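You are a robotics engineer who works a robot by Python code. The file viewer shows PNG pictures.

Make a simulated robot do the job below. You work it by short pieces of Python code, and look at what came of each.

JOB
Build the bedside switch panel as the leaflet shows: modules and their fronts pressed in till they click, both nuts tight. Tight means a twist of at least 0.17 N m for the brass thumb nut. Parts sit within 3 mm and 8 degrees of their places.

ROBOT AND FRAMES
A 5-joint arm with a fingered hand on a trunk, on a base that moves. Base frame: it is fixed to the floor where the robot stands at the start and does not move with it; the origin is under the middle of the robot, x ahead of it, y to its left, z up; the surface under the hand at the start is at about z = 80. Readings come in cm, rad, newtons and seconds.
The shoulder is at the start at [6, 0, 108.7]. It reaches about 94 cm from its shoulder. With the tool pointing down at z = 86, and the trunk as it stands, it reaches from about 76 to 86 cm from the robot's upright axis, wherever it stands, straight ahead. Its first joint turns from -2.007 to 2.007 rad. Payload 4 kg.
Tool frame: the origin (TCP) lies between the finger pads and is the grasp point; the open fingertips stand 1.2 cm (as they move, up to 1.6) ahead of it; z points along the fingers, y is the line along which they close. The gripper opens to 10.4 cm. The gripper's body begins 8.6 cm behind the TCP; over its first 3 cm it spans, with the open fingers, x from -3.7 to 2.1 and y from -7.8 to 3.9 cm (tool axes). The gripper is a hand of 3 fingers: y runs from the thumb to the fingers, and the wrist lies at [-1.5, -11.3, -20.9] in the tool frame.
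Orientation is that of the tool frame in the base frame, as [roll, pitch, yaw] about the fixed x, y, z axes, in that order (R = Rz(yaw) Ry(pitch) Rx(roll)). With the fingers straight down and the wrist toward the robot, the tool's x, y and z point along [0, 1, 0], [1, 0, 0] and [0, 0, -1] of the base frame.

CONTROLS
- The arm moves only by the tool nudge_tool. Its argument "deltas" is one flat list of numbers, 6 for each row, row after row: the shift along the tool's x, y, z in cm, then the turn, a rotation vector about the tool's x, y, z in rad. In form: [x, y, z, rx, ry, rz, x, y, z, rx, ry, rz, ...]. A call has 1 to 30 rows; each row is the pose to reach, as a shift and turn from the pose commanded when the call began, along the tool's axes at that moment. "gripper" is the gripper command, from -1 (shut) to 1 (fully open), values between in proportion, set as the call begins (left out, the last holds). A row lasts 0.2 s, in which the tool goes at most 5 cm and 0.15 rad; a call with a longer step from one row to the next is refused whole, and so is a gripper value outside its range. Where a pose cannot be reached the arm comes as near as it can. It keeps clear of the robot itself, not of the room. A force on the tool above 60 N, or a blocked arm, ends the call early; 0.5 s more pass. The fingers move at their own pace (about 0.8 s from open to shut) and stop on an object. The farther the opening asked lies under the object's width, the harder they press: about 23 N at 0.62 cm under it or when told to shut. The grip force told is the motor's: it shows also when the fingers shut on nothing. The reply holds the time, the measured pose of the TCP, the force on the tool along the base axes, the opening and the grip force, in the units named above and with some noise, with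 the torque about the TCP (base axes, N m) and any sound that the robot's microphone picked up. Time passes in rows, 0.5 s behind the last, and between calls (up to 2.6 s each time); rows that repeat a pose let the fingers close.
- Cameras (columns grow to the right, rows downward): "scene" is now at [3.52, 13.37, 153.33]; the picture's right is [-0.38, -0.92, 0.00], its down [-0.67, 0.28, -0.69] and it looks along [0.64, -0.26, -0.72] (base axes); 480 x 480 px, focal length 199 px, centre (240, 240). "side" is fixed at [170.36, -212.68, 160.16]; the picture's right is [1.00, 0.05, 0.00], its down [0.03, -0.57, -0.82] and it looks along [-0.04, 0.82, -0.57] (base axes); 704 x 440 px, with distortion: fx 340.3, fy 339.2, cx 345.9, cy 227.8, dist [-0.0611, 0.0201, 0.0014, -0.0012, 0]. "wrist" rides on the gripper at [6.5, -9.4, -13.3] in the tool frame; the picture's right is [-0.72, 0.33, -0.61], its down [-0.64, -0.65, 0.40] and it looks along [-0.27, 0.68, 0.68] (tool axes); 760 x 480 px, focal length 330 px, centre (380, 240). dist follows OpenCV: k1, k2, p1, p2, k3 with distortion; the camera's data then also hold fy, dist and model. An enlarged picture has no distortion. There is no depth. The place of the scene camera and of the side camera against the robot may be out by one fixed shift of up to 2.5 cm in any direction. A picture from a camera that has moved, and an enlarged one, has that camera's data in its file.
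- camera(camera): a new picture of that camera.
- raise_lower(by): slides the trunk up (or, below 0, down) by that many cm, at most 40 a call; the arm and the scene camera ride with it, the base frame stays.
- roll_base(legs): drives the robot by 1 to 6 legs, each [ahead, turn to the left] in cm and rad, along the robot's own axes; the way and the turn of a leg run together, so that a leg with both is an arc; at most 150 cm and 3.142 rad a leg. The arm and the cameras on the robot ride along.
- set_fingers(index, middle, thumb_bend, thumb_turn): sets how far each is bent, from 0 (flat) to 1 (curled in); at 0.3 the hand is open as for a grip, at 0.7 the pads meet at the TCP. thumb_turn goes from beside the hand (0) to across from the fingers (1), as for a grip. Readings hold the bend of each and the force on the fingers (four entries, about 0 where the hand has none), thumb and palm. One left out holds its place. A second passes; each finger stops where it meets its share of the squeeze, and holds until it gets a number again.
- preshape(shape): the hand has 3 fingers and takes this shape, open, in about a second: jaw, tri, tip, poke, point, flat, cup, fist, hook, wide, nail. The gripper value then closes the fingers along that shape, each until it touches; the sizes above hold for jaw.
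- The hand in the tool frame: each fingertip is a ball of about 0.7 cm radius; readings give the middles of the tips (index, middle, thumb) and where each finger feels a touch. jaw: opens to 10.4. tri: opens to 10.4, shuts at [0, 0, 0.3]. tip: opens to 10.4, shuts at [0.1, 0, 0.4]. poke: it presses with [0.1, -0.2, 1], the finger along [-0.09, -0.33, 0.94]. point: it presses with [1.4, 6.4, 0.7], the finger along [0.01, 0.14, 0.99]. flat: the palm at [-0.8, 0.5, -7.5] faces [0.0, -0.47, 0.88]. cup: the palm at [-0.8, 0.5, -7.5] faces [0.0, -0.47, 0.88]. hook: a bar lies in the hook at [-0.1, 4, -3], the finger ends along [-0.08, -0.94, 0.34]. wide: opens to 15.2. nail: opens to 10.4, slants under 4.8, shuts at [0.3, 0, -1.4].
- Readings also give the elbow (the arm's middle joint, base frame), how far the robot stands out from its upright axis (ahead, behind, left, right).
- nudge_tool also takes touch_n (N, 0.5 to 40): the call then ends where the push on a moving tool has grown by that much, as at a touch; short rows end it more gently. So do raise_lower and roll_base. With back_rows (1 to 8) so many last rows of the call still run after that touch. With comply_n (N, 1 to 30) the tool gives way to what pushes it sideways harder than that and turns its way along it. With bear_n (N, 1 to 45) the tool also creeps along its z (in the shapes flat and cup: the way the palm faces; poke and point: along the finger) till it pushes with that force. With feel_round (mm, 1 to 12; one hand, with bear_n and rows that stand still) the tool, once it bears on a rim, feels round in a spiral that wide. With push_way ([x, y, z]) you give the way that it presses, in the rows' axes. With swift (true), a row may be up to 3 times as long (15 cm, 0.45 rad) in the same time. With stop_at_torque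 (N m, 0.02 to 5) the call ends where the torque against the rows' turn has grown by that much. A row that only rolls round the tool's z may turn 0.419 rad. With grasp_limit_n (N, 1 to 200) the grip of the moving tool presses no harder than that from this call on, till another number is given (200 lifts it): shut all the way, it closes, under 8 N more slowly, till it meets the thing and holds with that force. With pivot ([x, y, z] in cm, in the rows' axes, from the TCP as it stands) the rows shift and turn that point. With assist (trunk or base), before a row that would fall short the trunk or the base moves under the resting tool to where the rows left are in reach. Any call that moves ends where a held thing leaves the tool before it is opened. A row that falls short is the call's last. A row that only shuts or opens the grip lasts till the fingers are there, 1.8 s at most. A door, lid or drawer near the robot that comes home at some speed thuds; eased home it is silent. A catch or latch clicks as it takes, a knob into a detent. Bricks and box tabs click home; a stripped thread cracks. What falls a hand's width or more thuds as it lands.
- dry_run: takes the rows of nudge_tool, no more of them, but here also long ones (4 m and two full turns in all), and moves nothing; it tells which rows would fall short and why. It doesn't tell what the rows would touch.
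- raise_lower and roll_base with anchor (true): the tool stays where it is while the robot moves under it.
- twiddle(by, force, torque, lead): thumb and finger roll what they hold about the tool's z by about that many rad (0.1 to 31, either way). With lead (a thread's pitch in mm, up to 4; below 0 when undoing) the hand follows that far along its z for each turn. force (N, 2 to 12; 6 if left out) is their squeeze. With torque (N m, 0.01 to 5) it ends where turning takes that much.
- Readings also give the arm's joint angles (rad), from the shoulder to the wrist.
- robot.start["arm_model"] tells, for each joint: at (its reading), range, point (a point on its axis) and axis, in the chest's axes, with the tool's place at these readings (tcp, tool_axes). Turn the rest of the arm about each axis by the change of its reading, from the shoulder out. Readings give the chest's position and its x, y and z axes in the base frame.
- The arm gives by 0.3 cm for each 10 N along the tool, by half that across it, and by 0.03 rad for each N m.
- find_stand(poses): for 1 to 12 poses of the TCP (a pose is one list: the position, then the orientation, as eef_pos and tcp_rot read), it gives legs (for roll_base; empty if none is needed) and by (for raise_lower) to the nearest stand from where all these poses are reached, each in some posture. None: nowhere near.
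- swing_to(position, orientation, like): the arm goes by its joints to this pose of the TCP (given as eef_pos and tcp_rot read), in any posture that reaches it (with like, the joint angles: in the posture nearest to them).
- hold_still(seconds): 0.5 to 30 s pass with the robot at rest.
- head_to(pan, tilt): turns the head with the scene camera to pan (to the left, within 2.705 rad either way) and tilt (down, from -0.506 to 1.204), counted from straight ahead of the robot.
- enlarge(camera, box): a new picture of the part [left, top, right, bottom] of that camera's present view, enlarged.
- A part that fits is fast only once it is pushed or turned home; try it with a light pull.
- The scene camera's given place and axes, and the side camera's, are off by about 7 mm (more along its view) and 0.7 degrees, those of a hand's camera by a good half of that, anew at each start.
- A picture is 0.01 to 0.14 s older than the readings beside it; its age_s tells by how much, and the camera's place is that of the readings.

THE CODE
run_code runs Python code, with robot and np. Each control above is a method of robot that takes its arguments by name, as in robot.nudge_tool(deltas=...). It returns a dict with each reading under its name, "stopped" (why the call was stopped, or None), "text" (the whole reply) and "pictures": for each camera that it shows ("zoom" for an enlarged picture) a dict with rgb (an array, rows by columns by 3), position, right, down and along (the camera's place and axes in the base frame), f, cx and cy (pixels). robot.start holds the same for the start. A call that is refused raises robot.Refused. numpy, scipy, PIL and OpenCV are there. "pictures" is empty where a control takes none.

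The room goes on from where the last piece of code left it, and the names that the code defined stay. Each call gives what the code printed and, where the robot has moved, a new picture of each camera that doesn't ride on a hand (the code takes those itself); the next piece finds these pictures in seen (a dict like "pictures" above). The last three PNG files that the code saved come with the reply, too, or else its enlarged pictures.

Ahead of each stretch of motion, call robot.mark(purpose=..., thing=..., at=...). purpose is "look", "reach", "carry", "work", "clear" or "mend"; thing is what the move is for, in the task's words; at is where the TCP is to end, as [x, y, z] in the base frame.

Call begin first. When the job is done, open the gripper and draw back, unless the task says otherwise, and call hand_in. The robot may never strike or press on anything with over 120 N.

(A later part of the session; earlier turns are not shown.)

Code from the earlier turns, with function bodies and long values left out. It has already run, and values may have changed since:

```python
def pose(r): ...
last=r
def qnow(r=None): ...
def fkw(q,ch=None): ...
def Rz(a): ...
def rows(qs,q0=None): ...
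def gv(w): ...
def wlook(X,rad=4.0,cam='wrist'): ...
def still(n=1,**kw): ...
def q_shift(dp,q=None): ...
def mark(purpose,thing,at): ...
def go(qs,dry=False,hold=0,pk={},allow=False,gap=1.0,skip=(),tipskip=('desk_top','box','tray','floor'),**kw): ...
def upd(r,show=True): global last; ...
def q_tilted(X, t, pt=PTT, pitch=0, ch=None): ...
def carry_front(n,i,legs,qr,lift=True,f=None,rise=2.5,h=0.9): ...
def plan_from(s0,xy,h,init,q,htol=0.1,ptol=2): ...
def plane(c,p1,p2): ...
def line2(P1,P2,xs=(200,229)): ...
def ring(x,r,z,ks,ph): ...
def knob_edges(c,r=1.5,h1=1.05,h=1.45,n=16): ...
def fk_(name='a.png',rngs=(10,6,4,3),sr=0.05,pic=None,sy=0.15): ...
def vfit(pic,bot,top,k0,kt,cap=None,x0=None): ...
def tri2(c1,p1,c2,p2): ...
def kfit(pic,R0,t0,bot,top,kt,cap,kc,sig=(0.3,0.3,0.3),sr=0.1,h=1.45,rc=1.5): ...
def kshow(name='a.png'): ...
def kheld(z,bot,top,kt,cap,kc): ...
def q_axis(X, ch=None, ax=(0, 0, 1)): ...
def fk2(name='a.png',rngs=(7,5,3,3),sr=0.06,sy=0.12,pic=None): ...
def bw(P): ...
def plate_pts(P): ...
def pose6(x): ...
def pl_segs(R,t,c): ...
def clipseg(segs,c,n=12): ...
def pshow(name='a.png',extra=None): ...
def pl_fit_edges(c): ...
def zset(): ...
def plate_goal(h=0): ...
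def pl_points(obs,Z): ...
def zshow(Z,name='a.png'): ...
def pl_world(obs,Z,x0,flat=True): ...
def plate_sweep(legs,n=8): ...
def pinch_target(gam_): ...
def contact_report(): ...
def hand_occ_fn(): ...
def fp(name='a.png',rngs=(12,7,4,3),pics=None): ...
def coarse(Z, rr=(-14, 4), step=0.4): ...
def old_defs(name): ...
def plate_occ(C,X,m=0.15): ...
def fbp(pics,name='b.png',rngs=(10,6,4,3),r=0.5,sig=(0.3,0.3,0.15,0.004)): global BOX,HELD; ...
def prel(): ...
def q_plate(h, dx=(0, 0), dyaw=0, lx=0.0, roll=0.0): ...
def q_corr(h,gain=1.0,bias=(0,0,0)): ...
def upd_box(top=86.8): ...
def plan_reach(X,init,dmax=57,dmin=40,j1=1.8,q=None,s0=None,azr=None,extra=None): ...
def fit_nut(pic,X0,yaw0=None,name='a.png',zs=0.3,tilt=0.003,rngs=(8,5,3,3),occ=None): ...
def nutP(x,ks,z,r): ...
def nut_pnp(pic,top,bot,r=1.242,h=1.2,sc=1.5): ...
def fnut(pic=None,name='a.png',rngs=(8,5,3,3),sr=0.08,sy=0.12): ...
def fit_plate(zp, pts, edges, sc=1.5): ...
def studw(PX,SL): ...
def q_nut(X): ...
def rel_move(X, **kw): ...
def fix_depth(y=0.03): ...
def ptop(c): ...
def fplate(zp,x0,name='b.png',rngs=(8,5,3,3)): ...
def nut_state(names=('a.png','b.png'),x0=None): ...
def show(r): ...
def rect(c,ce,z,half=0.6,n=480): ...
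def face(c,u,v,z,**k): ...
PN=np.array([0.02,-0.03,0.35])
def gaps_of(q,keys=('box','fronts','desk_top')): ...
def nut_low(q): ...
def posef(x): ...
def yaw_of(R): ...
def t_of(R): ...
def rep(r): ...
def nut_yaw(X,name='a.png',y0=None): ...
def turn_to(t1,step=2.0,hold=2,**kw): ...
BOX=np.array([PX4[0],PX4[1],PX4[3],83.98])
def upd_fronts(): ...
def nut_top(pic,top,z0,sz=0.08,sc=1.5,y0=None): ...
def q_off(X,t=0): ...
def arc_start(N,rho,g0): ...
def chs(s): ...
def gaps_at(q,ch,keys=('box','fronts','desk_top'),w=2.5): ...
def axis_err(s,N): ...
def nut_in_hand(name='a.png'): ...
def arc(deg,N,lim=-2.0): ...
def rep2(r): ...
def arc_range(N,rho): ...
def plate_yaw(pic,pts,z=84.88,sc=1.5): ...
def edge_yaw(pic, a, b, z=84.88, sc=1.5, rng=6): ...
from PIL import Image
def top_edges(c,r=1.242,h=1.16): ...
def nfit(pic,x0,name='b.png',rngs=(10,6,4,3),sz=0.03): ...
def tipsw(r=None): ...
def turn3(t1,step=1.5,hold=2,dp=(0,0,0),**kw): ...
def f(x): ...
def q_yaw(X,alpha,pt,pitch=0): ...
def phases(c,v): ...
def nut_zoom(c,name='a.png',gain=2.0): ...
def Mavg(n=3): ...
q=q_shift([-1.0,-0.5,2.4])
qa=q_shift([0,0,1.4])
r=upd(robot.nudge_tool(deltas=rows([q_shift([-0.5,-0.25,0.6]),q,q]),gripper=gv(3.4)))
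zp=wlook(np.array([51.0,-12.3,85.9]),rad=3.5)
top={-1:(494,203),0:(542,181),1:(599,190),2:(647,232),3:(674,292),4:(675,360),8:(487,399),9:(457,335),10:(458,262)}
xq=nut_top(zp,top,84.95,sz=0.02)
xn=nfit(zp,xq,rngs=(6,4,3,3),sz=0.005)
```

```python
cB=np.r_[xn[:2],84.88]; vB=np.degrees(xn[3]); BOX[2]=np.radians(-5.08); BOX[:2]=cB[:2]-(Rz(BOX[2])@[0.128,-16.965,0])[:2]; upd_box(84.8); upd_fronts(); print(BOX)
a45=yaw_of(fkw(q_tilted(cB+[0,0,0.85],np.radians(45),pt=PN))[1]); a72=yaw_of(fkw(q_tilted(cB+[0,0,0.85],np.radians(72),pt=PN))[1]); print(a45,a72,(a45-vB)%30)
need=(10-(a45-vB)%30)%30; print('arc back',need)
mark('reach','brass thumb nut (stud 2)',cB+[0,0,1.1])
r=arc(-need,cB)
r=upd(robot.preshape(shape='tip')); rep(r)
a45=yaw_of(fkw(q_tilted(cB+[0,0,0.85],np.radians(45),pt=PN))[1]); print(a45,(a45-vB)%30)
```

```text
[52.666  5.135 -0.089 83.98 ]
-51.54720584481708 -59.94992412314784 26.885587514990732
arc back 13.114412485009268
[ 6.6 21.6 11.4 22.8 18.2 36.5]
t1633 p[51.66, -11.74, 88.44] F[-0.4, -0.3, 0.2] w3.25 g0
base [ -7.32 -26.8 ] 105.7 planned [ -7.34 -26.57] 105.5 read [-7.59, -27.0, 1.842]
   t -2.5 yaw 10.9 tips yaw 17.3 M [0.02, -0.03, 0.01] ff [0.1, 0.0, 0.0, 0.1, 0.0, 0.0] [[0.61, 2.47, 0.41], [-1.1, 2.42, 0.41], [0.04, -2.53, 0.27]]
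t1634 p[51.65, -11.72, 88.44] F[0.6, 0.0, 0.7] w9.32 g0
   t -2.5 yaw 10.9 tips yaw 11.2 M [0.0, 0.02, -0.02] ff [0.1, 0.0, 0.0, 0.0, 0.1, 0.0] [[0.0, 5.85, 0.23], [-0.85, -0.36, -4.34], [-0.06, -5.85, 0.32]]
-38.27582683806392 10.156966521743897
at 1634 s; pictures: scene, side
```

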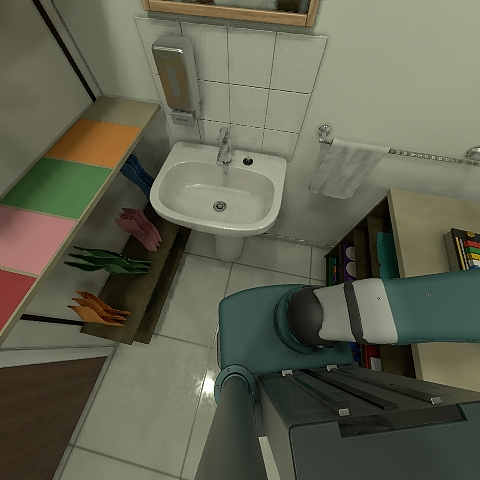

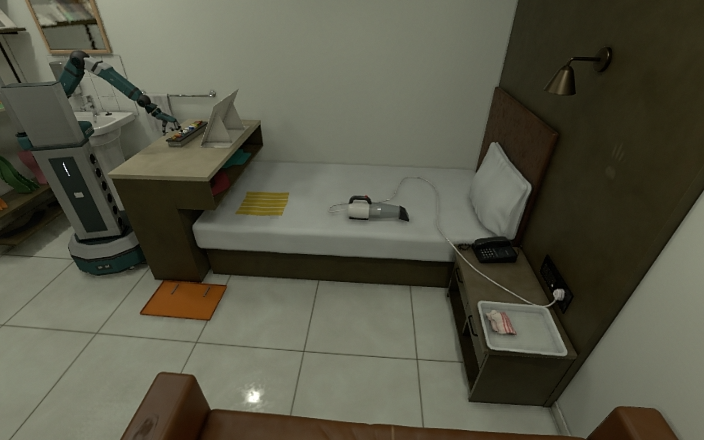

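```python
q=q_tilted(cB+[0,0,2.3],np.radians(45),pt=PN); print(gaps_of(q))
r=go([q],gap=-9,skip=('box','fronts'),hold=1,gripper=gv(3.3)); rep(r)
zp=wlook(cB+[0,0,1.0],rad=2.6); Image.fromarray(np.clip(zp['rgb']*1.6,0,255).astype(np.uint8)).resize((1140,720),Image.LANCZOS).save('a.png')
xn=nfit(zp,np.r_[cB[:2],84.95,np.radians(vB)],rngs=(24,16,10,6,4,3),sz=0.005)
```

```text
{'box': [('index', 1.5), ('thumb', 1.6), ('thumbIP', 3.9), ('knM', 4.7)], 'fronts': [('thumb', 1.2), ('index', 3.9), ('thumbIP', 4.0), ('thumbbase', 7.0)], 'desk_top': [('index', 6.3), ('thumb', 6.4), ('knM', 8.2), ('thumbIP', 8.7)]}
t1637 p[51.19, -11.95, 87.33] F[-0.7, 0.4, -0.4] w3.39 g0
   t 45.0 yaw -38.1 tips yaw -36.5 M [-0.01, 0.02, -0.02] ff [0.0, 0.0, 0.1, 0.0, 0.1, 0.0] [[-0.02, 2.27, 0.38], [-0.98, -0.29, -4.66], [-0.05, -2.47, 0.23]]
nut [ 51.318 -11.926  84.953] vertex 41.26 181 0.91 [0.003 0.002 0.004 0.014]
at 1637 s; pictures: scene, side, a.png, b.png
```

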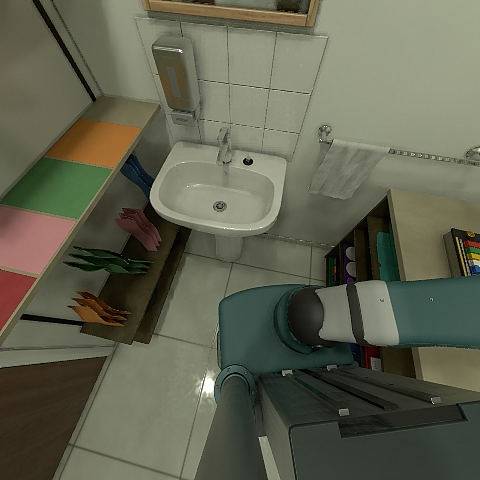

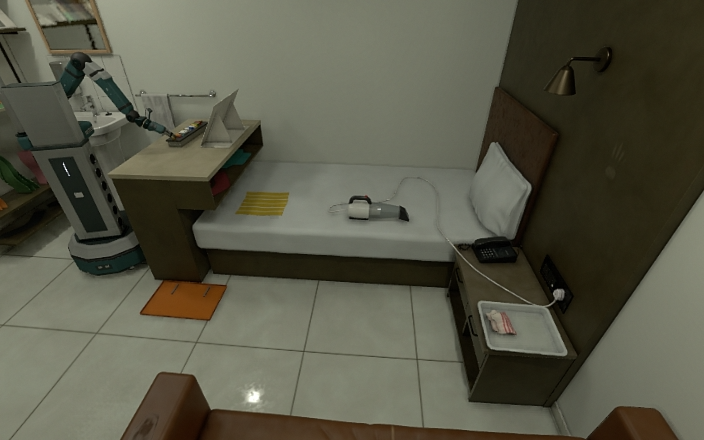

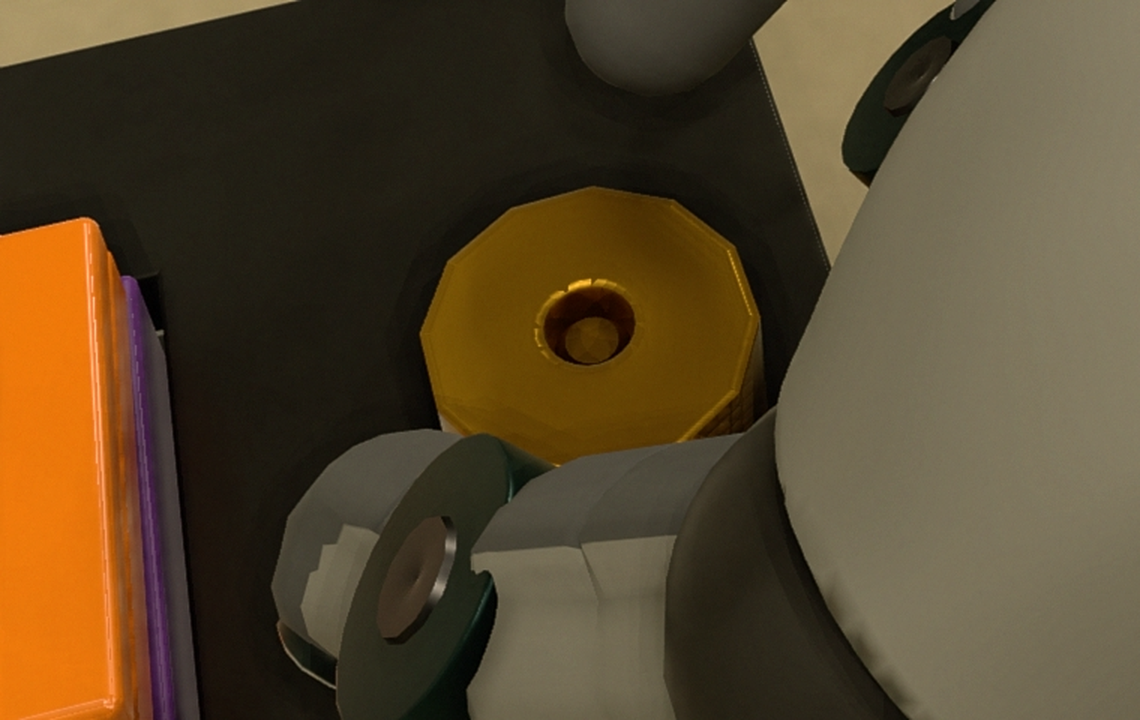

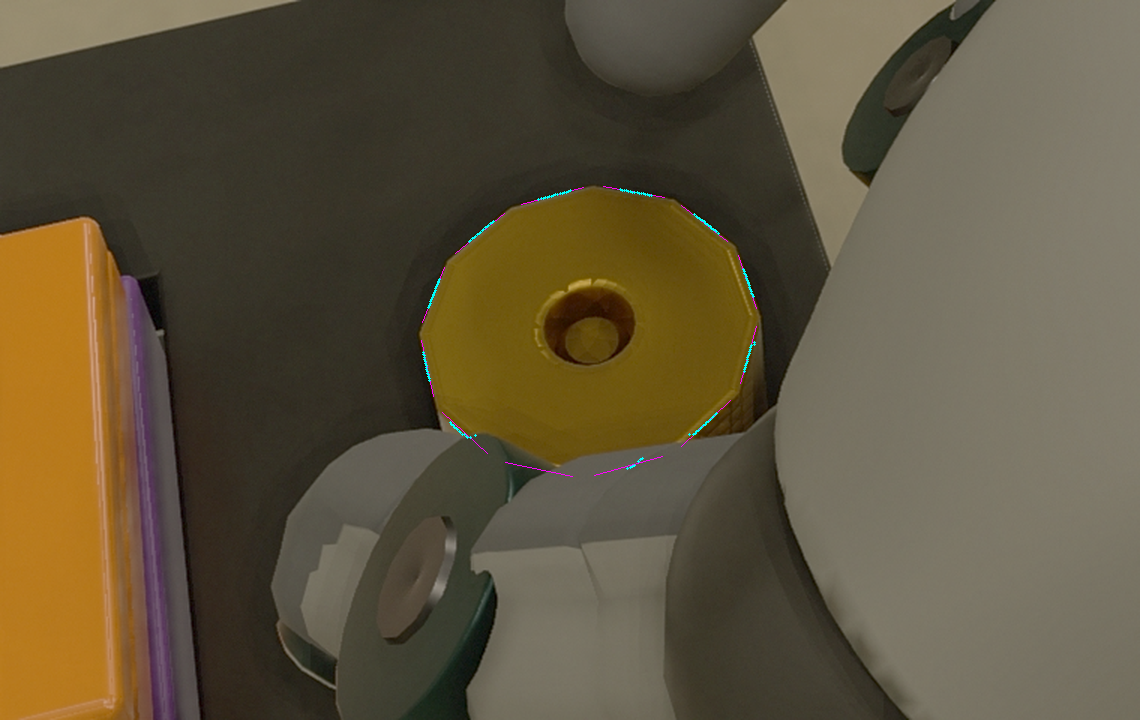

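```python
p,R=pose(zp['read']); PC=np.array([0.0,-0.05,0.35]); d=np.r_[xn[:2],84.88+0.86]-(p+R@PC); print(d)
S=[0.35,0.62,0.8,0.92,1.0,1.0]
r=upd(robot.nudge_tool(deltas=rows([q_shift(d*np.array([1,1,s]) if s>0.5 else d*s) for s in S]),touch_n=2)); rep(r)
zp=wlook(cB+[0,0,1.0],rad=2.2); xn=nfit(zp,xn,rngs=(16,10,6,4,3),sz=0.005); phases(xn,np.degrees(xn[3]))
def lat(pic,xn):
    p,R=pose(pic['read']); T=np.array(pic['read']['fingertips'])@R.T+p-np.r_[xn[:2],84.88]; u=R[:,1].copy(); u[2]=0; u/=np.linalg.norm(u); v=np.array([-u[1],u[0],0]); print('   along',(T@u).round(2),'left',(T@v).round(2),'h',T[:,2].round(2))
lat(zp,xn)
```

```text
[ 0.014 -0.201 -1.342]
t1639 p[51.15, -12.18, 86.12] F[-0.4, -0.3, 0.4] w3.39 g0
   t 44.7 yaw -38.1 tips yaw -36.6 M [-0.01, -0.01, -0.01] ff [0.1, 0.1, 0.0, 0.0, 0.1, 0.0] [[-0.02, 2.27, 0.38], [-0.98, -0.29, -4.66], [-0.05, -2.47, 0.23]]
nut [ 51.258 -11.915  85.048] vertex 41.85 208 0.91 [0.007 0.001 0.009 0.01 ]
   heights [0.96 3.86 1.03] radii [2.35 4.26 2.4 ] phase [ 9.5  7.1 13.6]
   along [ 2.35 -0.22 -2.39] left [-0.02 -4.25 -0.15] h [0.96 3.86 1.03]
at 1639 s; pictures: scene, side, b.png
```

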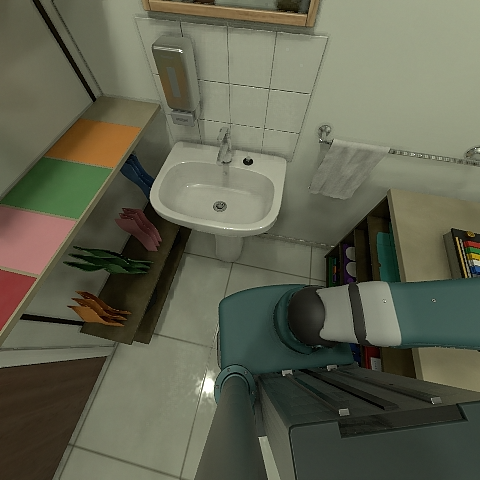

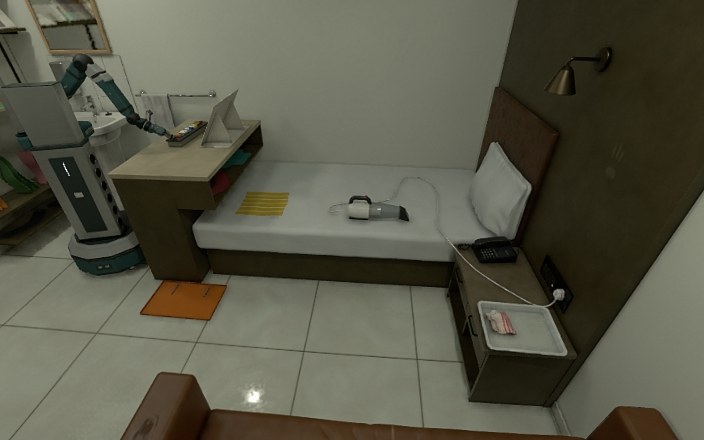

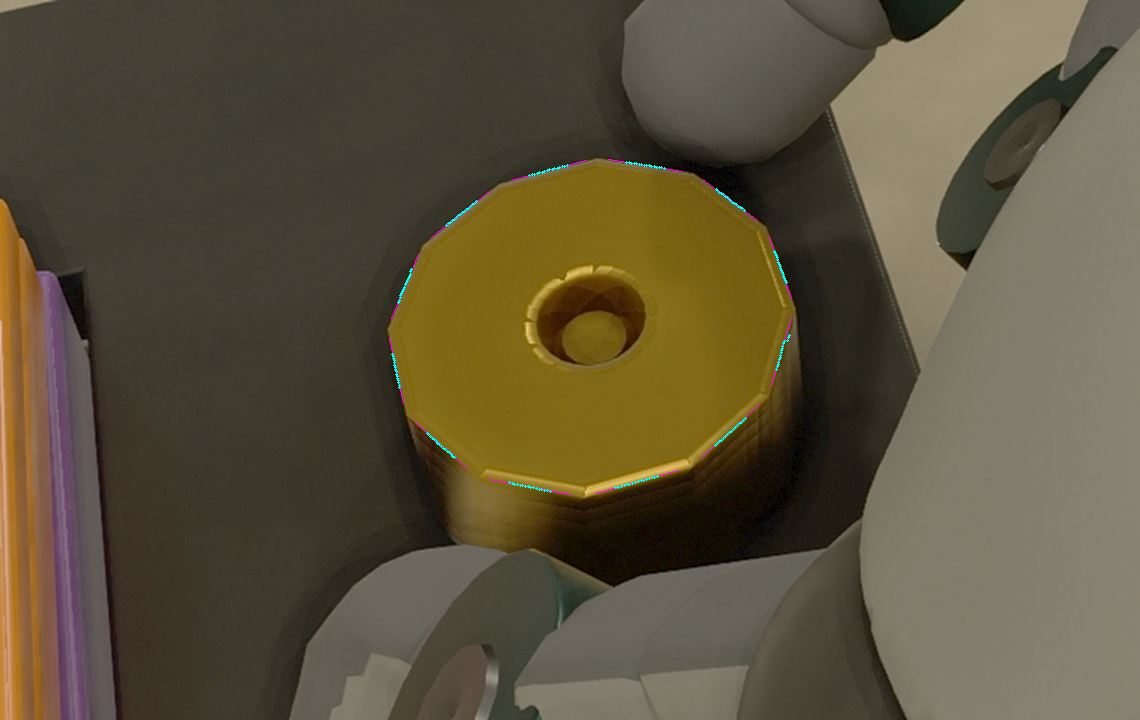

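```python
q=q_shift([0.01,0.02,-0.13]); mark('work','brass thumb nut (stud 2)',fkw(q)[0])
r=upd(robot.nudge_tool(deltas=rows([q]*12),gripper=-1,grasp_limit_n=21)); rep(r); print(r['bend'])
zq=nut_zoom(xn); lat(zq,xn); phases(xn,np.degrees(xn[3]))
```

```text
t1642 p[50.92, -12.11, 86.18] F[-0.32, 1.08, 1.07] w0.16 g21 stopped: stopped in row 12: the held thing left the tool; the commanded pose is now the measured one
   t 44.8 yaw -38.1 tips yaw -15.8 M [-0.01, 0.04, 0.05] ff [0.0, 0.0, 0.0, 0.1, 0.0, 0.0] [[0.41, -0.08, 0.25], [-0.94, -0.41, -4.98], [-0.03, -0.91, 0.21]]
[0.72, 0.95, 0.68, 1.0]
   along [-0.23 -0.57 -1.06] left [ 0.1  -4.54 -0.24] h [1.41 4.17 1.13]
   heights [1.41 4.17 1.13] radii [0.25 4.57 1.08] phase [15.2  2.9 22.6]
at 1641 s; pictures: scene, side, a.png
```

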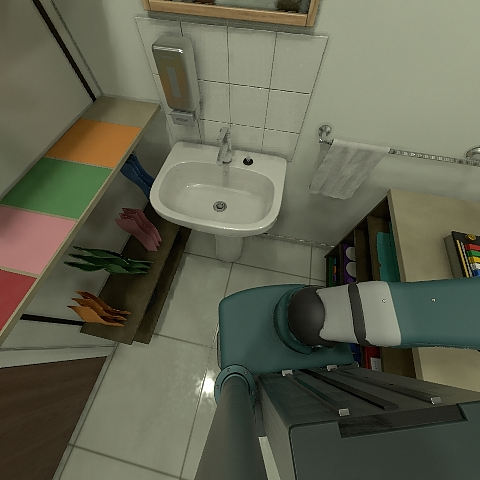

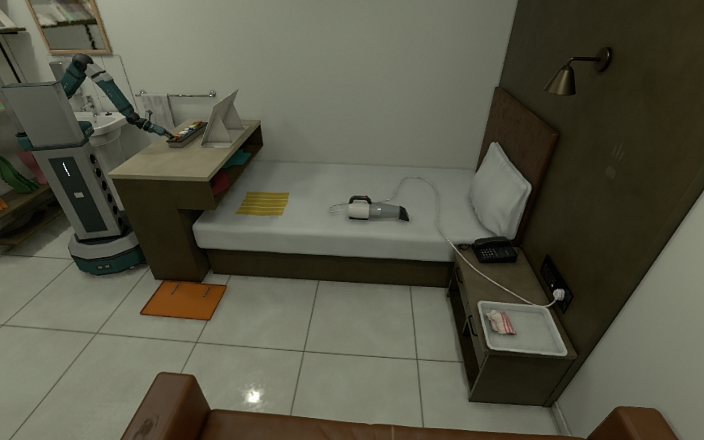

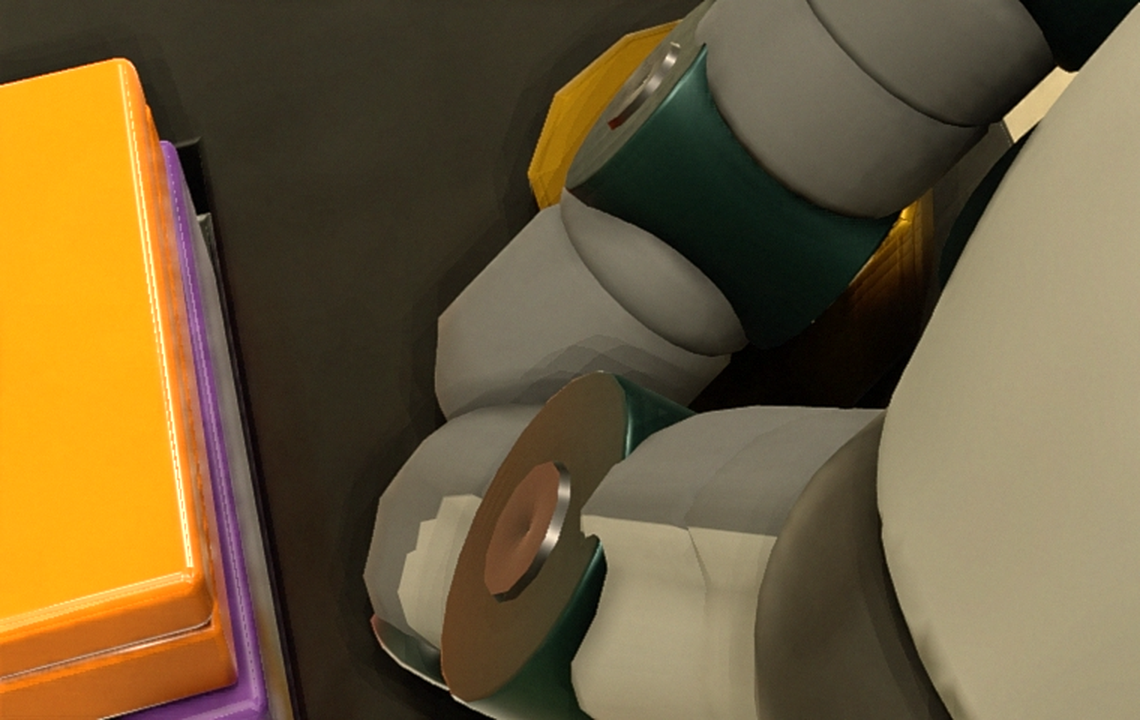

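```python
mark('mend','brass thumb nut (stud 2)',pose(last)[0]+[0.8,-0.6,1.6])
r=upd(robot.nudge_tool(deltas=rows([q_shift([0,0,0.5]),q_shift([0.1,-0.1,1.1])])))
r=upd(robot.nudge_tool(deltas=rows([q_shift([0.4,-0.3,0.3]),q_shift([0.9,-0.6,0.4]),q_shift([0.9,-0.6,0.4])]),gripper=gv(3.3))); rep(r)
zp=wlook(np.array([52.3,-12.6,85.9]),rad=3.0); Image.fromarray(np.clip(zp['rgb']*1.6,0,255).astype(np.uint8)).resize((1140,720),Image.LANCZOS).save('a.png')
```

```text
t1642 p[51.05, -12.25, 87.15] F[-0.5, -1.2, 0.5] w0.01 g21
t1644 p[51.89, -12.76, 87.63] F[-0.5, -0.1, -0.1] w3.31 g0
   t 44.6 yaw -38.7 tips yaw -37.6 M [0.01, -0.02, -0.01] ff [0.0, 0.0, 0.1, 0.0, 0.0, 0.0] [[-0.01, 2.39, 0.4], [-0.79, -0.42, -4.81], [-0.01, -2.37, 0.27]]
at 1643 s; pictures: scene, side, a.png
```

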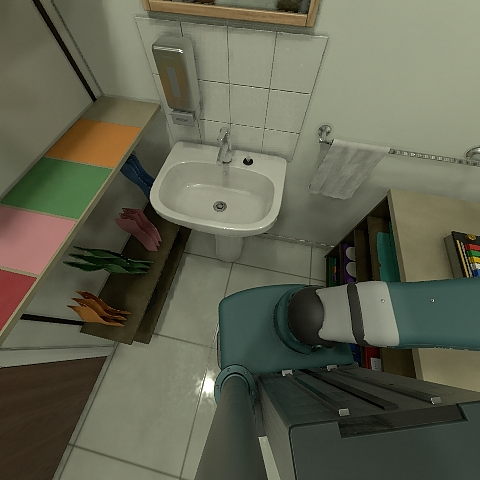

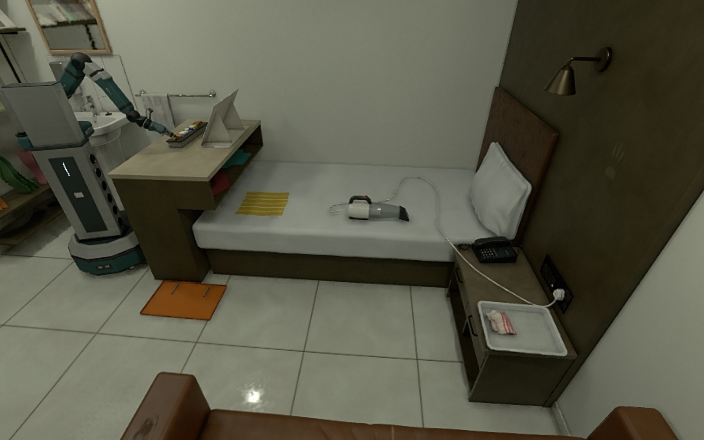

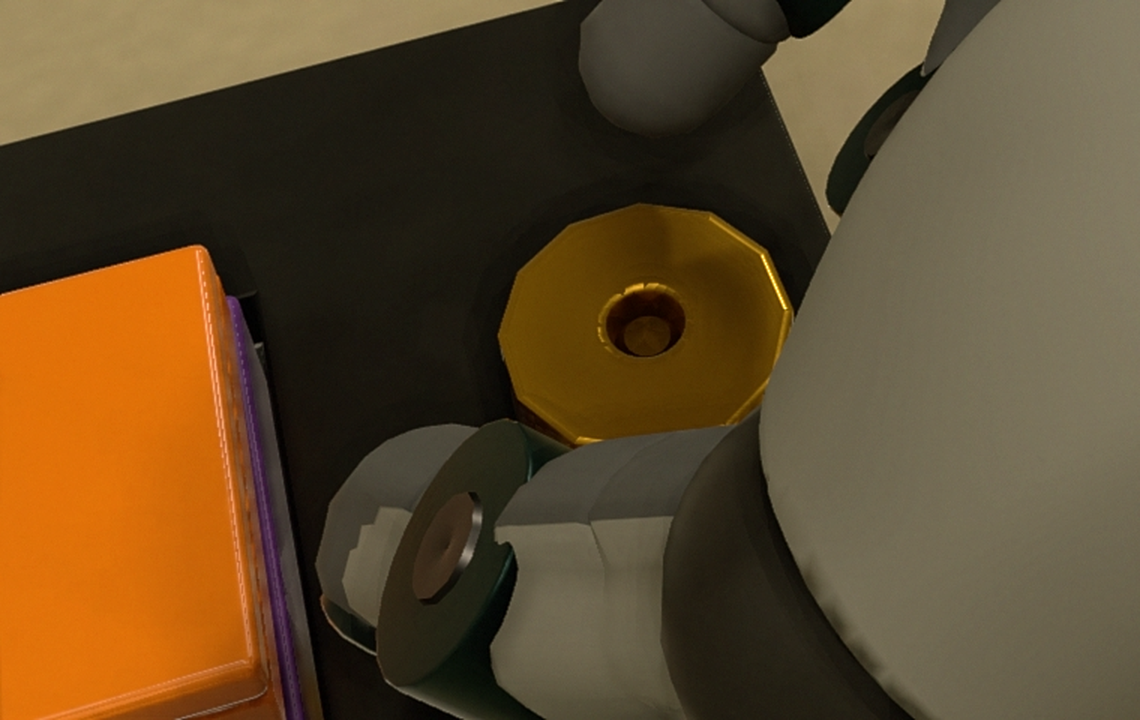

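```python
top={-2:(517,273),-1:(570,225),0:(640,204),1:(713,211),2:(768,251),3:(794,312),8:(514,398),9:(498,336)}
xq=nut_top(zp,top,84.95,sz=0.02)
xn=nfit(zp,xq,rngs=(6,4,3,3),sz=0.005)
print(edge_yaw(zp,(5,145),(560,2)),edge_yaw(zp,(765,75),(830,230)))
```

```text
nut [ 52.165 -13.205  84.967] vertex 0 at -16.6 res 0.72
nut [ 52.205 -13.207  84.967] vertex -18.11 181 0.92 [0.004 0.002 0.004 0.022]
-3.3303374648788235 -3.2966841989373563
at 1643 s; pictures: b.png
```

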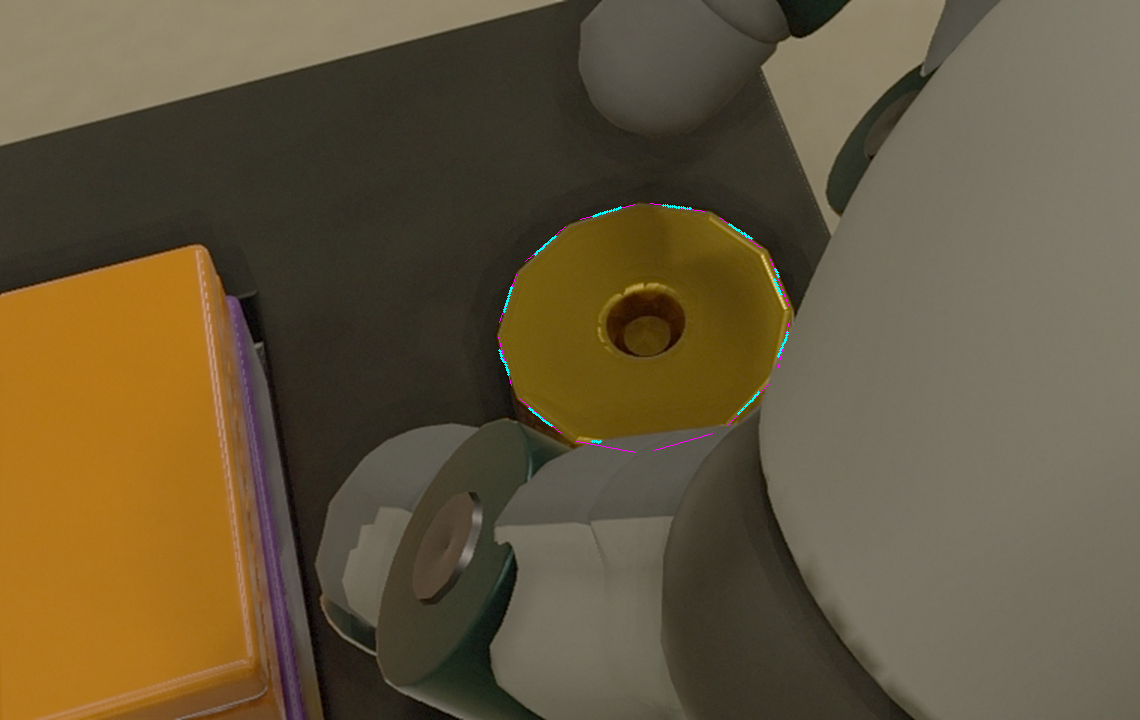

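```python
p,R=pose(zp['read']); d=np.r_[xn[:2],84.88+0.87]-(p+R@PC); print(d)
mark('mend','switch panel',[52.5,-9.4,86.0])
S=[0.3,0.58,0.8,0.93,1.0]
r=upd(robot.nudge_tool(deltas=rows([q_shift(d*np.array([1,1,s]) if s>0.5 else d*s) for s in S]),touch_n=2)); rep(r)
assert not r['stopped'] and max(r['finger forces'])<1.5
r=still(2,gripper=-1,grasp_limit_n=9); rep(r)
assert 1.4<r['width']<2.3 and r['touch'][0] is not None and r['touch'][2] is not None
p,R=fkw(qnow()); X0=p+R@PC; a0=yaw_of(R); X1=np.r_[52.6,-9.3,X0[2]]
def q_yaw2(X,alpha,pt,t0,pitch=0):
    ts=np.radians([t0-6,t0,t0+6]); ys=[yaw_of(fkw(q_tilted(X,t,pt=pt,pitch=pitch))[1]) for t in ts]
    return q_tilted(X,np.polyval(np.polyfit(ys,ts,2),alpha),pt=pt,pitch=pitch)
path=[q_yaw2(X0+(X1-X0)*s,a0,PC,48) for s in(0.05,0.15,0.3,0.46,0.62,0.78,0.9,0.97,1.0)]; print([round(t_of(fkw(q)[1]),1) for q in path])
r=upd(robot.nudge_tool(deltas=rows(path))); rep(r)
```

```text
[ 0.2   -0.67  -1.631]
t1645 p[52.12, -13.5, 85.93] F[-0.2, -0.9, 2.2] w3.41 g0 touch: [None, None, [-0.5, -2.65, 1.28]]
   t 44.6 yaw -39.4 tips yaw -38.3 M [0.0, 0.03, 0.05] ff [0.0, 0.0, 0.1, 0.0, 1.3, 0.0] [[-0.01, 2.39, 0.4], [-0.79, -0.42, -4.81], [-0.01, -2.37, 0.27]]
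t1646 p[52.17, -13.36, 85.97] F[-0.05, 0.15, 1.04] w2.04 g4 touch: [[-0.13, 1.15, 0.33], None, [0.01, -1.43, 0.47]]
   t 44.6 yaw -39.3 tips yaw -40.7 M [0.02, 0.04, 0.04] ff [5.9, 0.1, 0.0, 0.2, 7.8, 0.0] [[0.0, 1.6, 0.34], [-0.86, -0.36, -5.09], [0.16, -1.85, 0.3]]
[np.float64(44.7), np.float64(45.4), np.float64(46.4), np.float64(47.7), np.float64(48.9), np.float64(50.2), np.float64(51.2), np.float64(51.8), np.float64(52.1)]
t1648 p[52.5, -11.22, 85.96] F[1.3, -0.8, 0.6] w1.39 g9 stopped: stopped in row 7: the held thing left the tool; the commanded pose is now the measured one
   t 48.8 yaw -39.5 tips yaw -29.1 M [0.02, -0.03, 0.04] ff [0.1, 0.0, 0.0, 0.0, 0.1, 0.1] [[0.21, 0.58, 0.15], [-0.74, -0.2, -5.76], [-0.04, -0.65, 0.07]]
at 1648 s; pictures: scene, side
```

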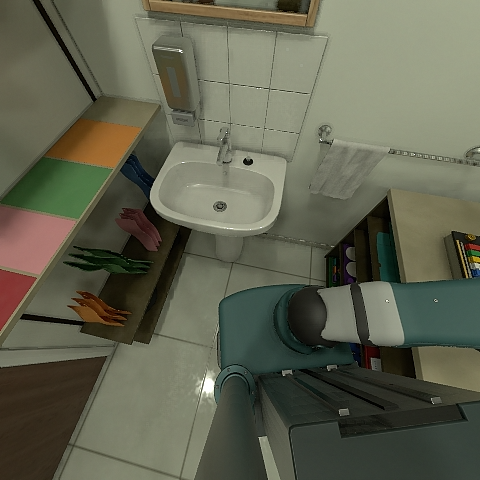

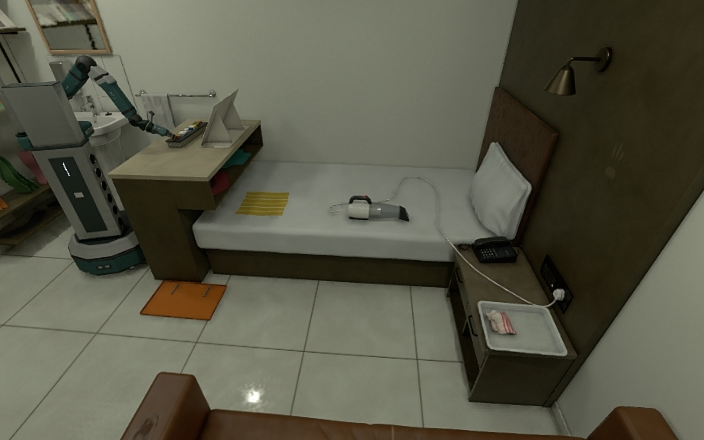

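```python
zp=wlook(np.array([52.3,-12.4,85.9]),rad=4.0); Image.fromarray(np.clip(zp['rgb']*1.6,0,255).astype(np.uint8)).resize((1140,720),Image.LANCZOS).save('a.png'); print(tipsw())
```

```text
[[ 53.108 -11.395  86.018]
 [ 49.286 -14.816  89.201]
 [ 52.015 -10.787  85.884]]
at 1649 s; pictures: a.png
```

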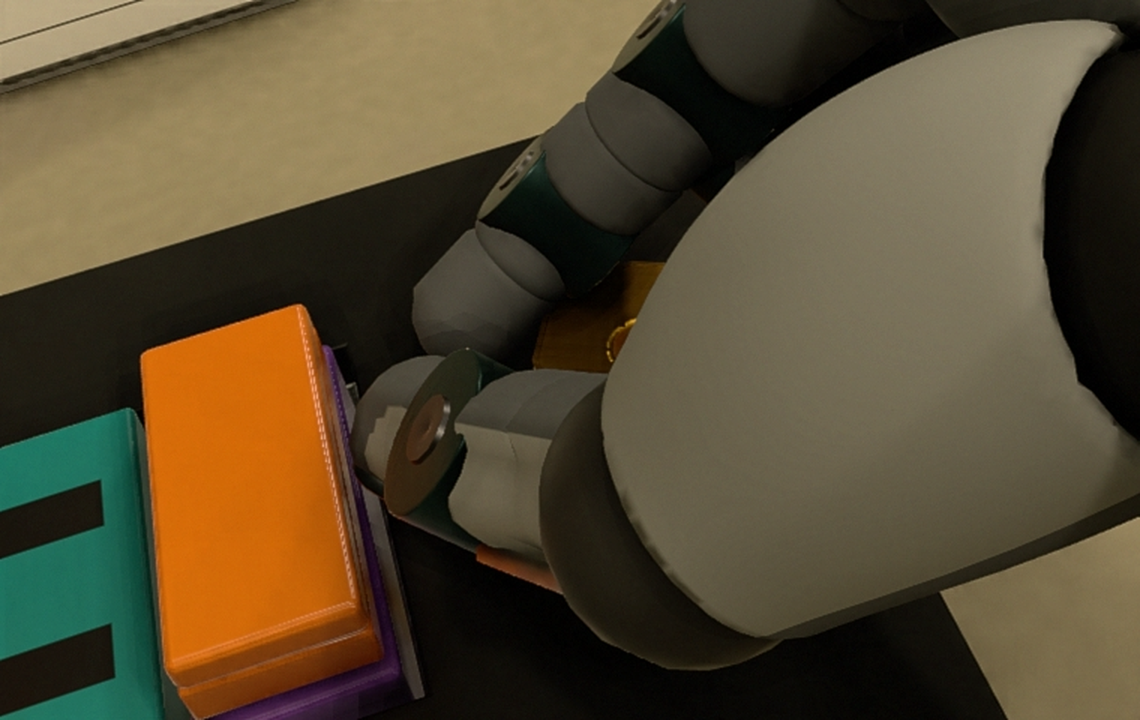

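```python
cB=np.array([52.15,-13.1,84.88]); mark('reach','brass thumb nut (stud 2)',cB+[0,0,1.3])
q1=q_shift([0,-0.1,2.4]); q2=q_tilted(cB+[0,0,3.6],np.radians(-2.5),pt=[-0.5,0,0.4])
last['stopped']=None
r=go([q1,q2],gap=-9,skip=('box','fronts'),pk=dict(blend=1.0)); rep(r)
r=upd(robot.set_fingers(index=0.5,middle=0.55,thumb_bend=0.55,thumb_turn=0.985)); rep(r); print(r['bend'])
zp=wlook(cB+[0,0,1.0],rad=3.0); Image.fromarray(np.clip(zp['rgb']*1.6,0,255).astype(np.uint8)).resize((1140,720),Image.LANCZOS).save('a.png')
```

```text
t1652 p[52.02, -12.6, 88.85] F[0.3, 0.0, -1.1] w0.01 g9
   t -2.2 yaw 9.6 tips yaw 18.8 M [-0.03, -0.04, -0.01] ff [0.1, 0.1, 0.0, 0.0, 0.0, 0.1] [[0.2, 0.48, 0.41], [-0.85, -0.22, -5.84], [0.04, -0.48, 0.27]]
t1653 p[52.03, -12.6, 88.83] F[0.04, -0.15, 0.17] w1.79 g0
   t -2.2 yaw 9.6 tips yaw 12.4 M [-0.07, 0.03, -0.03] ff [0.0, 0.0, 0.0, 0.0, 0.0, 0.0] [[0.5, 1.31, 0.7], [-1.04, -0.2, -4.77], [0.33, -1.98, 0.4]]
[0.6, 0.93, 0.66, 1.0]
at 1653 s; pictures: scene, side, a.png
```

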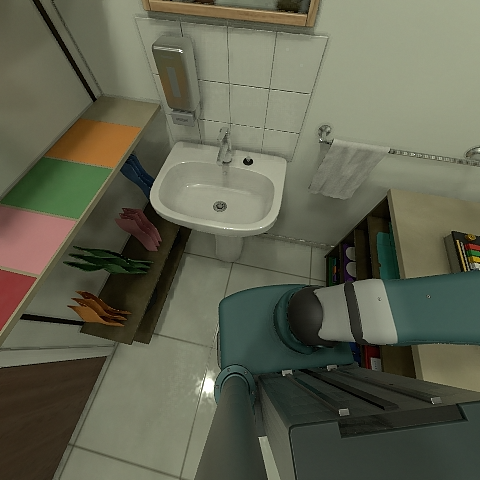

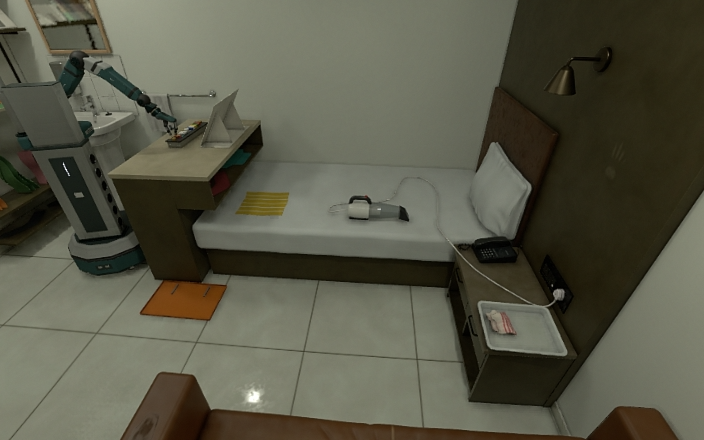

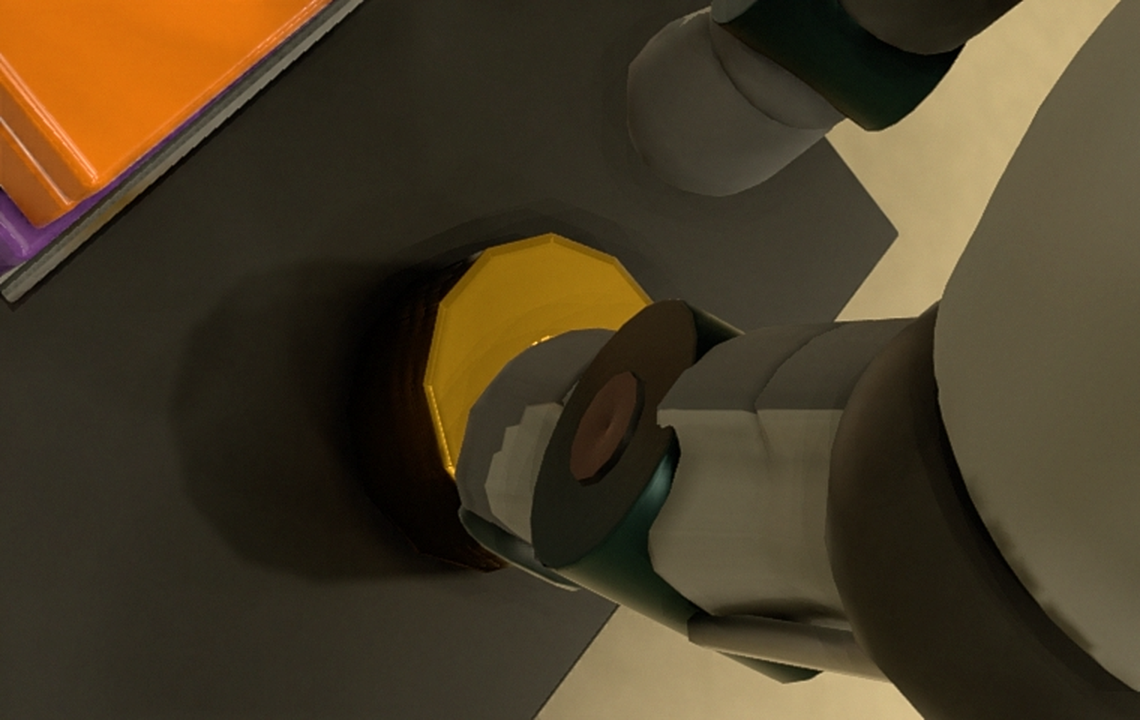

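```python
r=still(8,grasp_limit_n=200); rep(r); print(r['bend'])
```

```text
t1655 p[52.03, -12.6, 88.83] F[0.01, 0.07, -0.11] w5.49 g0
   t -2.2 yaw 9.6 tips yaw 12.6 M [0.02, 0.03, -0.05] ff [0.0, 0.1, 0.1, 0.0, 0.0, 0.0] [[0.64, 4.14, 0.72], [-1.11, 1.61, -0.89], [0.26, -2.83, 0.31]]
[0.4, 0.71, 0.54, 1.0]
at 1655 s; pictures: scene, side
```

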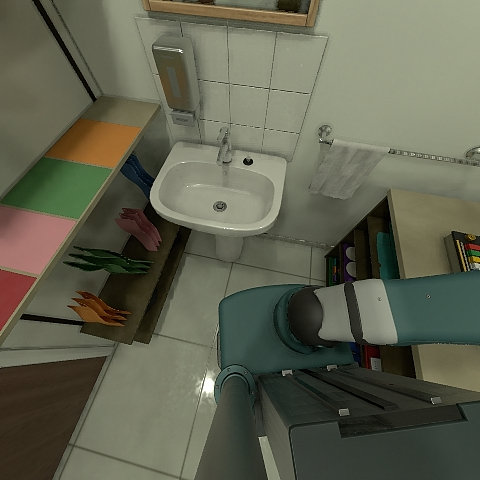

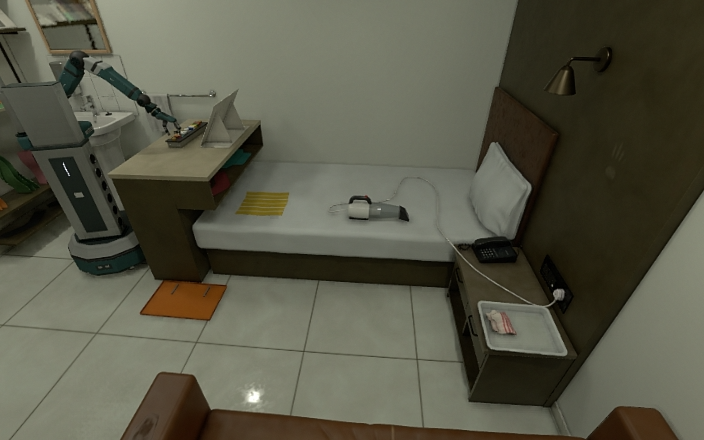

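```python
r=upd(robot.hold_still(seconds=1.5)); rep(r); print(r['bend'])
```

```text
t1657 p[52.03, -12.6, 88.83] F[0.09, 0.03, 0.25] w6.44 g0
   t -2.2 yaw 9.6 tips yaw 11.6 M [-0.03, -0.02, -0.02] ff [0.0, 0.1, 0.0, 0.0, 0.0, 0.0] [[0.54, 5.09, 0.55], [-1.11, 2.67, 0.41], [0.26, -2.83, 0.31]]
[0.34, 0.55, 0.53, 1.0]
at 1657 s; pictures: scene, side
```

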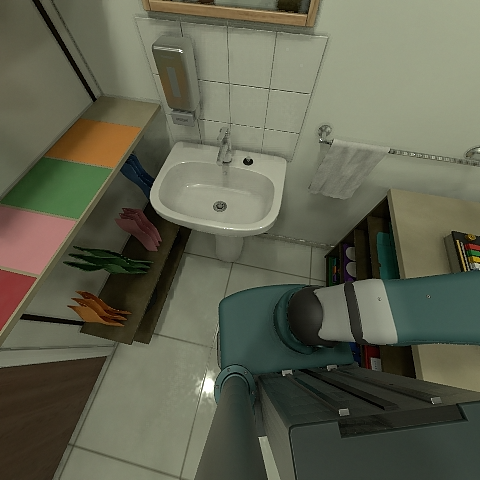

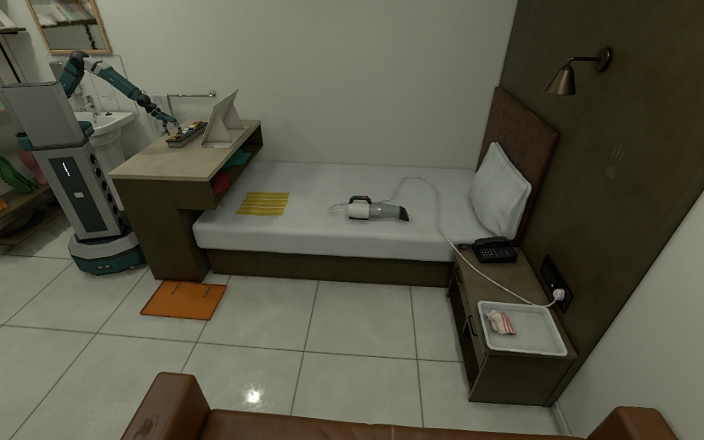

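```python
r=upd(robot.set_fingers(index=0.22)); rep(r); print(r['bend'])
zp=wlook(cB+[0,0,1.0],rad=2.2); Image.fromarray(np.clip(zp['rgb']*1.6,0,255).astype(np.uint8)).resize((1140,720),Image.LANCZOS).save('a.png')
xn=nfit(zp,np.r_[52.2,-12.9,84.95,np.radians(43.5)],rngs=(30,20,12,6,4,3),sz=0.005)
```

```text
t1658 p[52.03, -12.6, 88.83] F[-0.33, -0.27, -0.02] w7.75 g0
   t -2.2 yaw 9.6 tips yaw 12.6 M [-0.01, -0.02, 0.02] ff [0.1, 0.0, 0.0, 0.1, 0.0, 0.1] [[0.73, 6.46, 0.04], [-1.11, 2.67, 0.41], [0.26, -2.83, 0.31]]
[0.26, 0.55, 0.52, 0.99]
nut [ 51.739 -13.006  84.952] vertex 42.90 144 1.0 [0.003 0.002 0.004 0.014]
at 1658 s; pictures: scene, side, a.png, b.png
```

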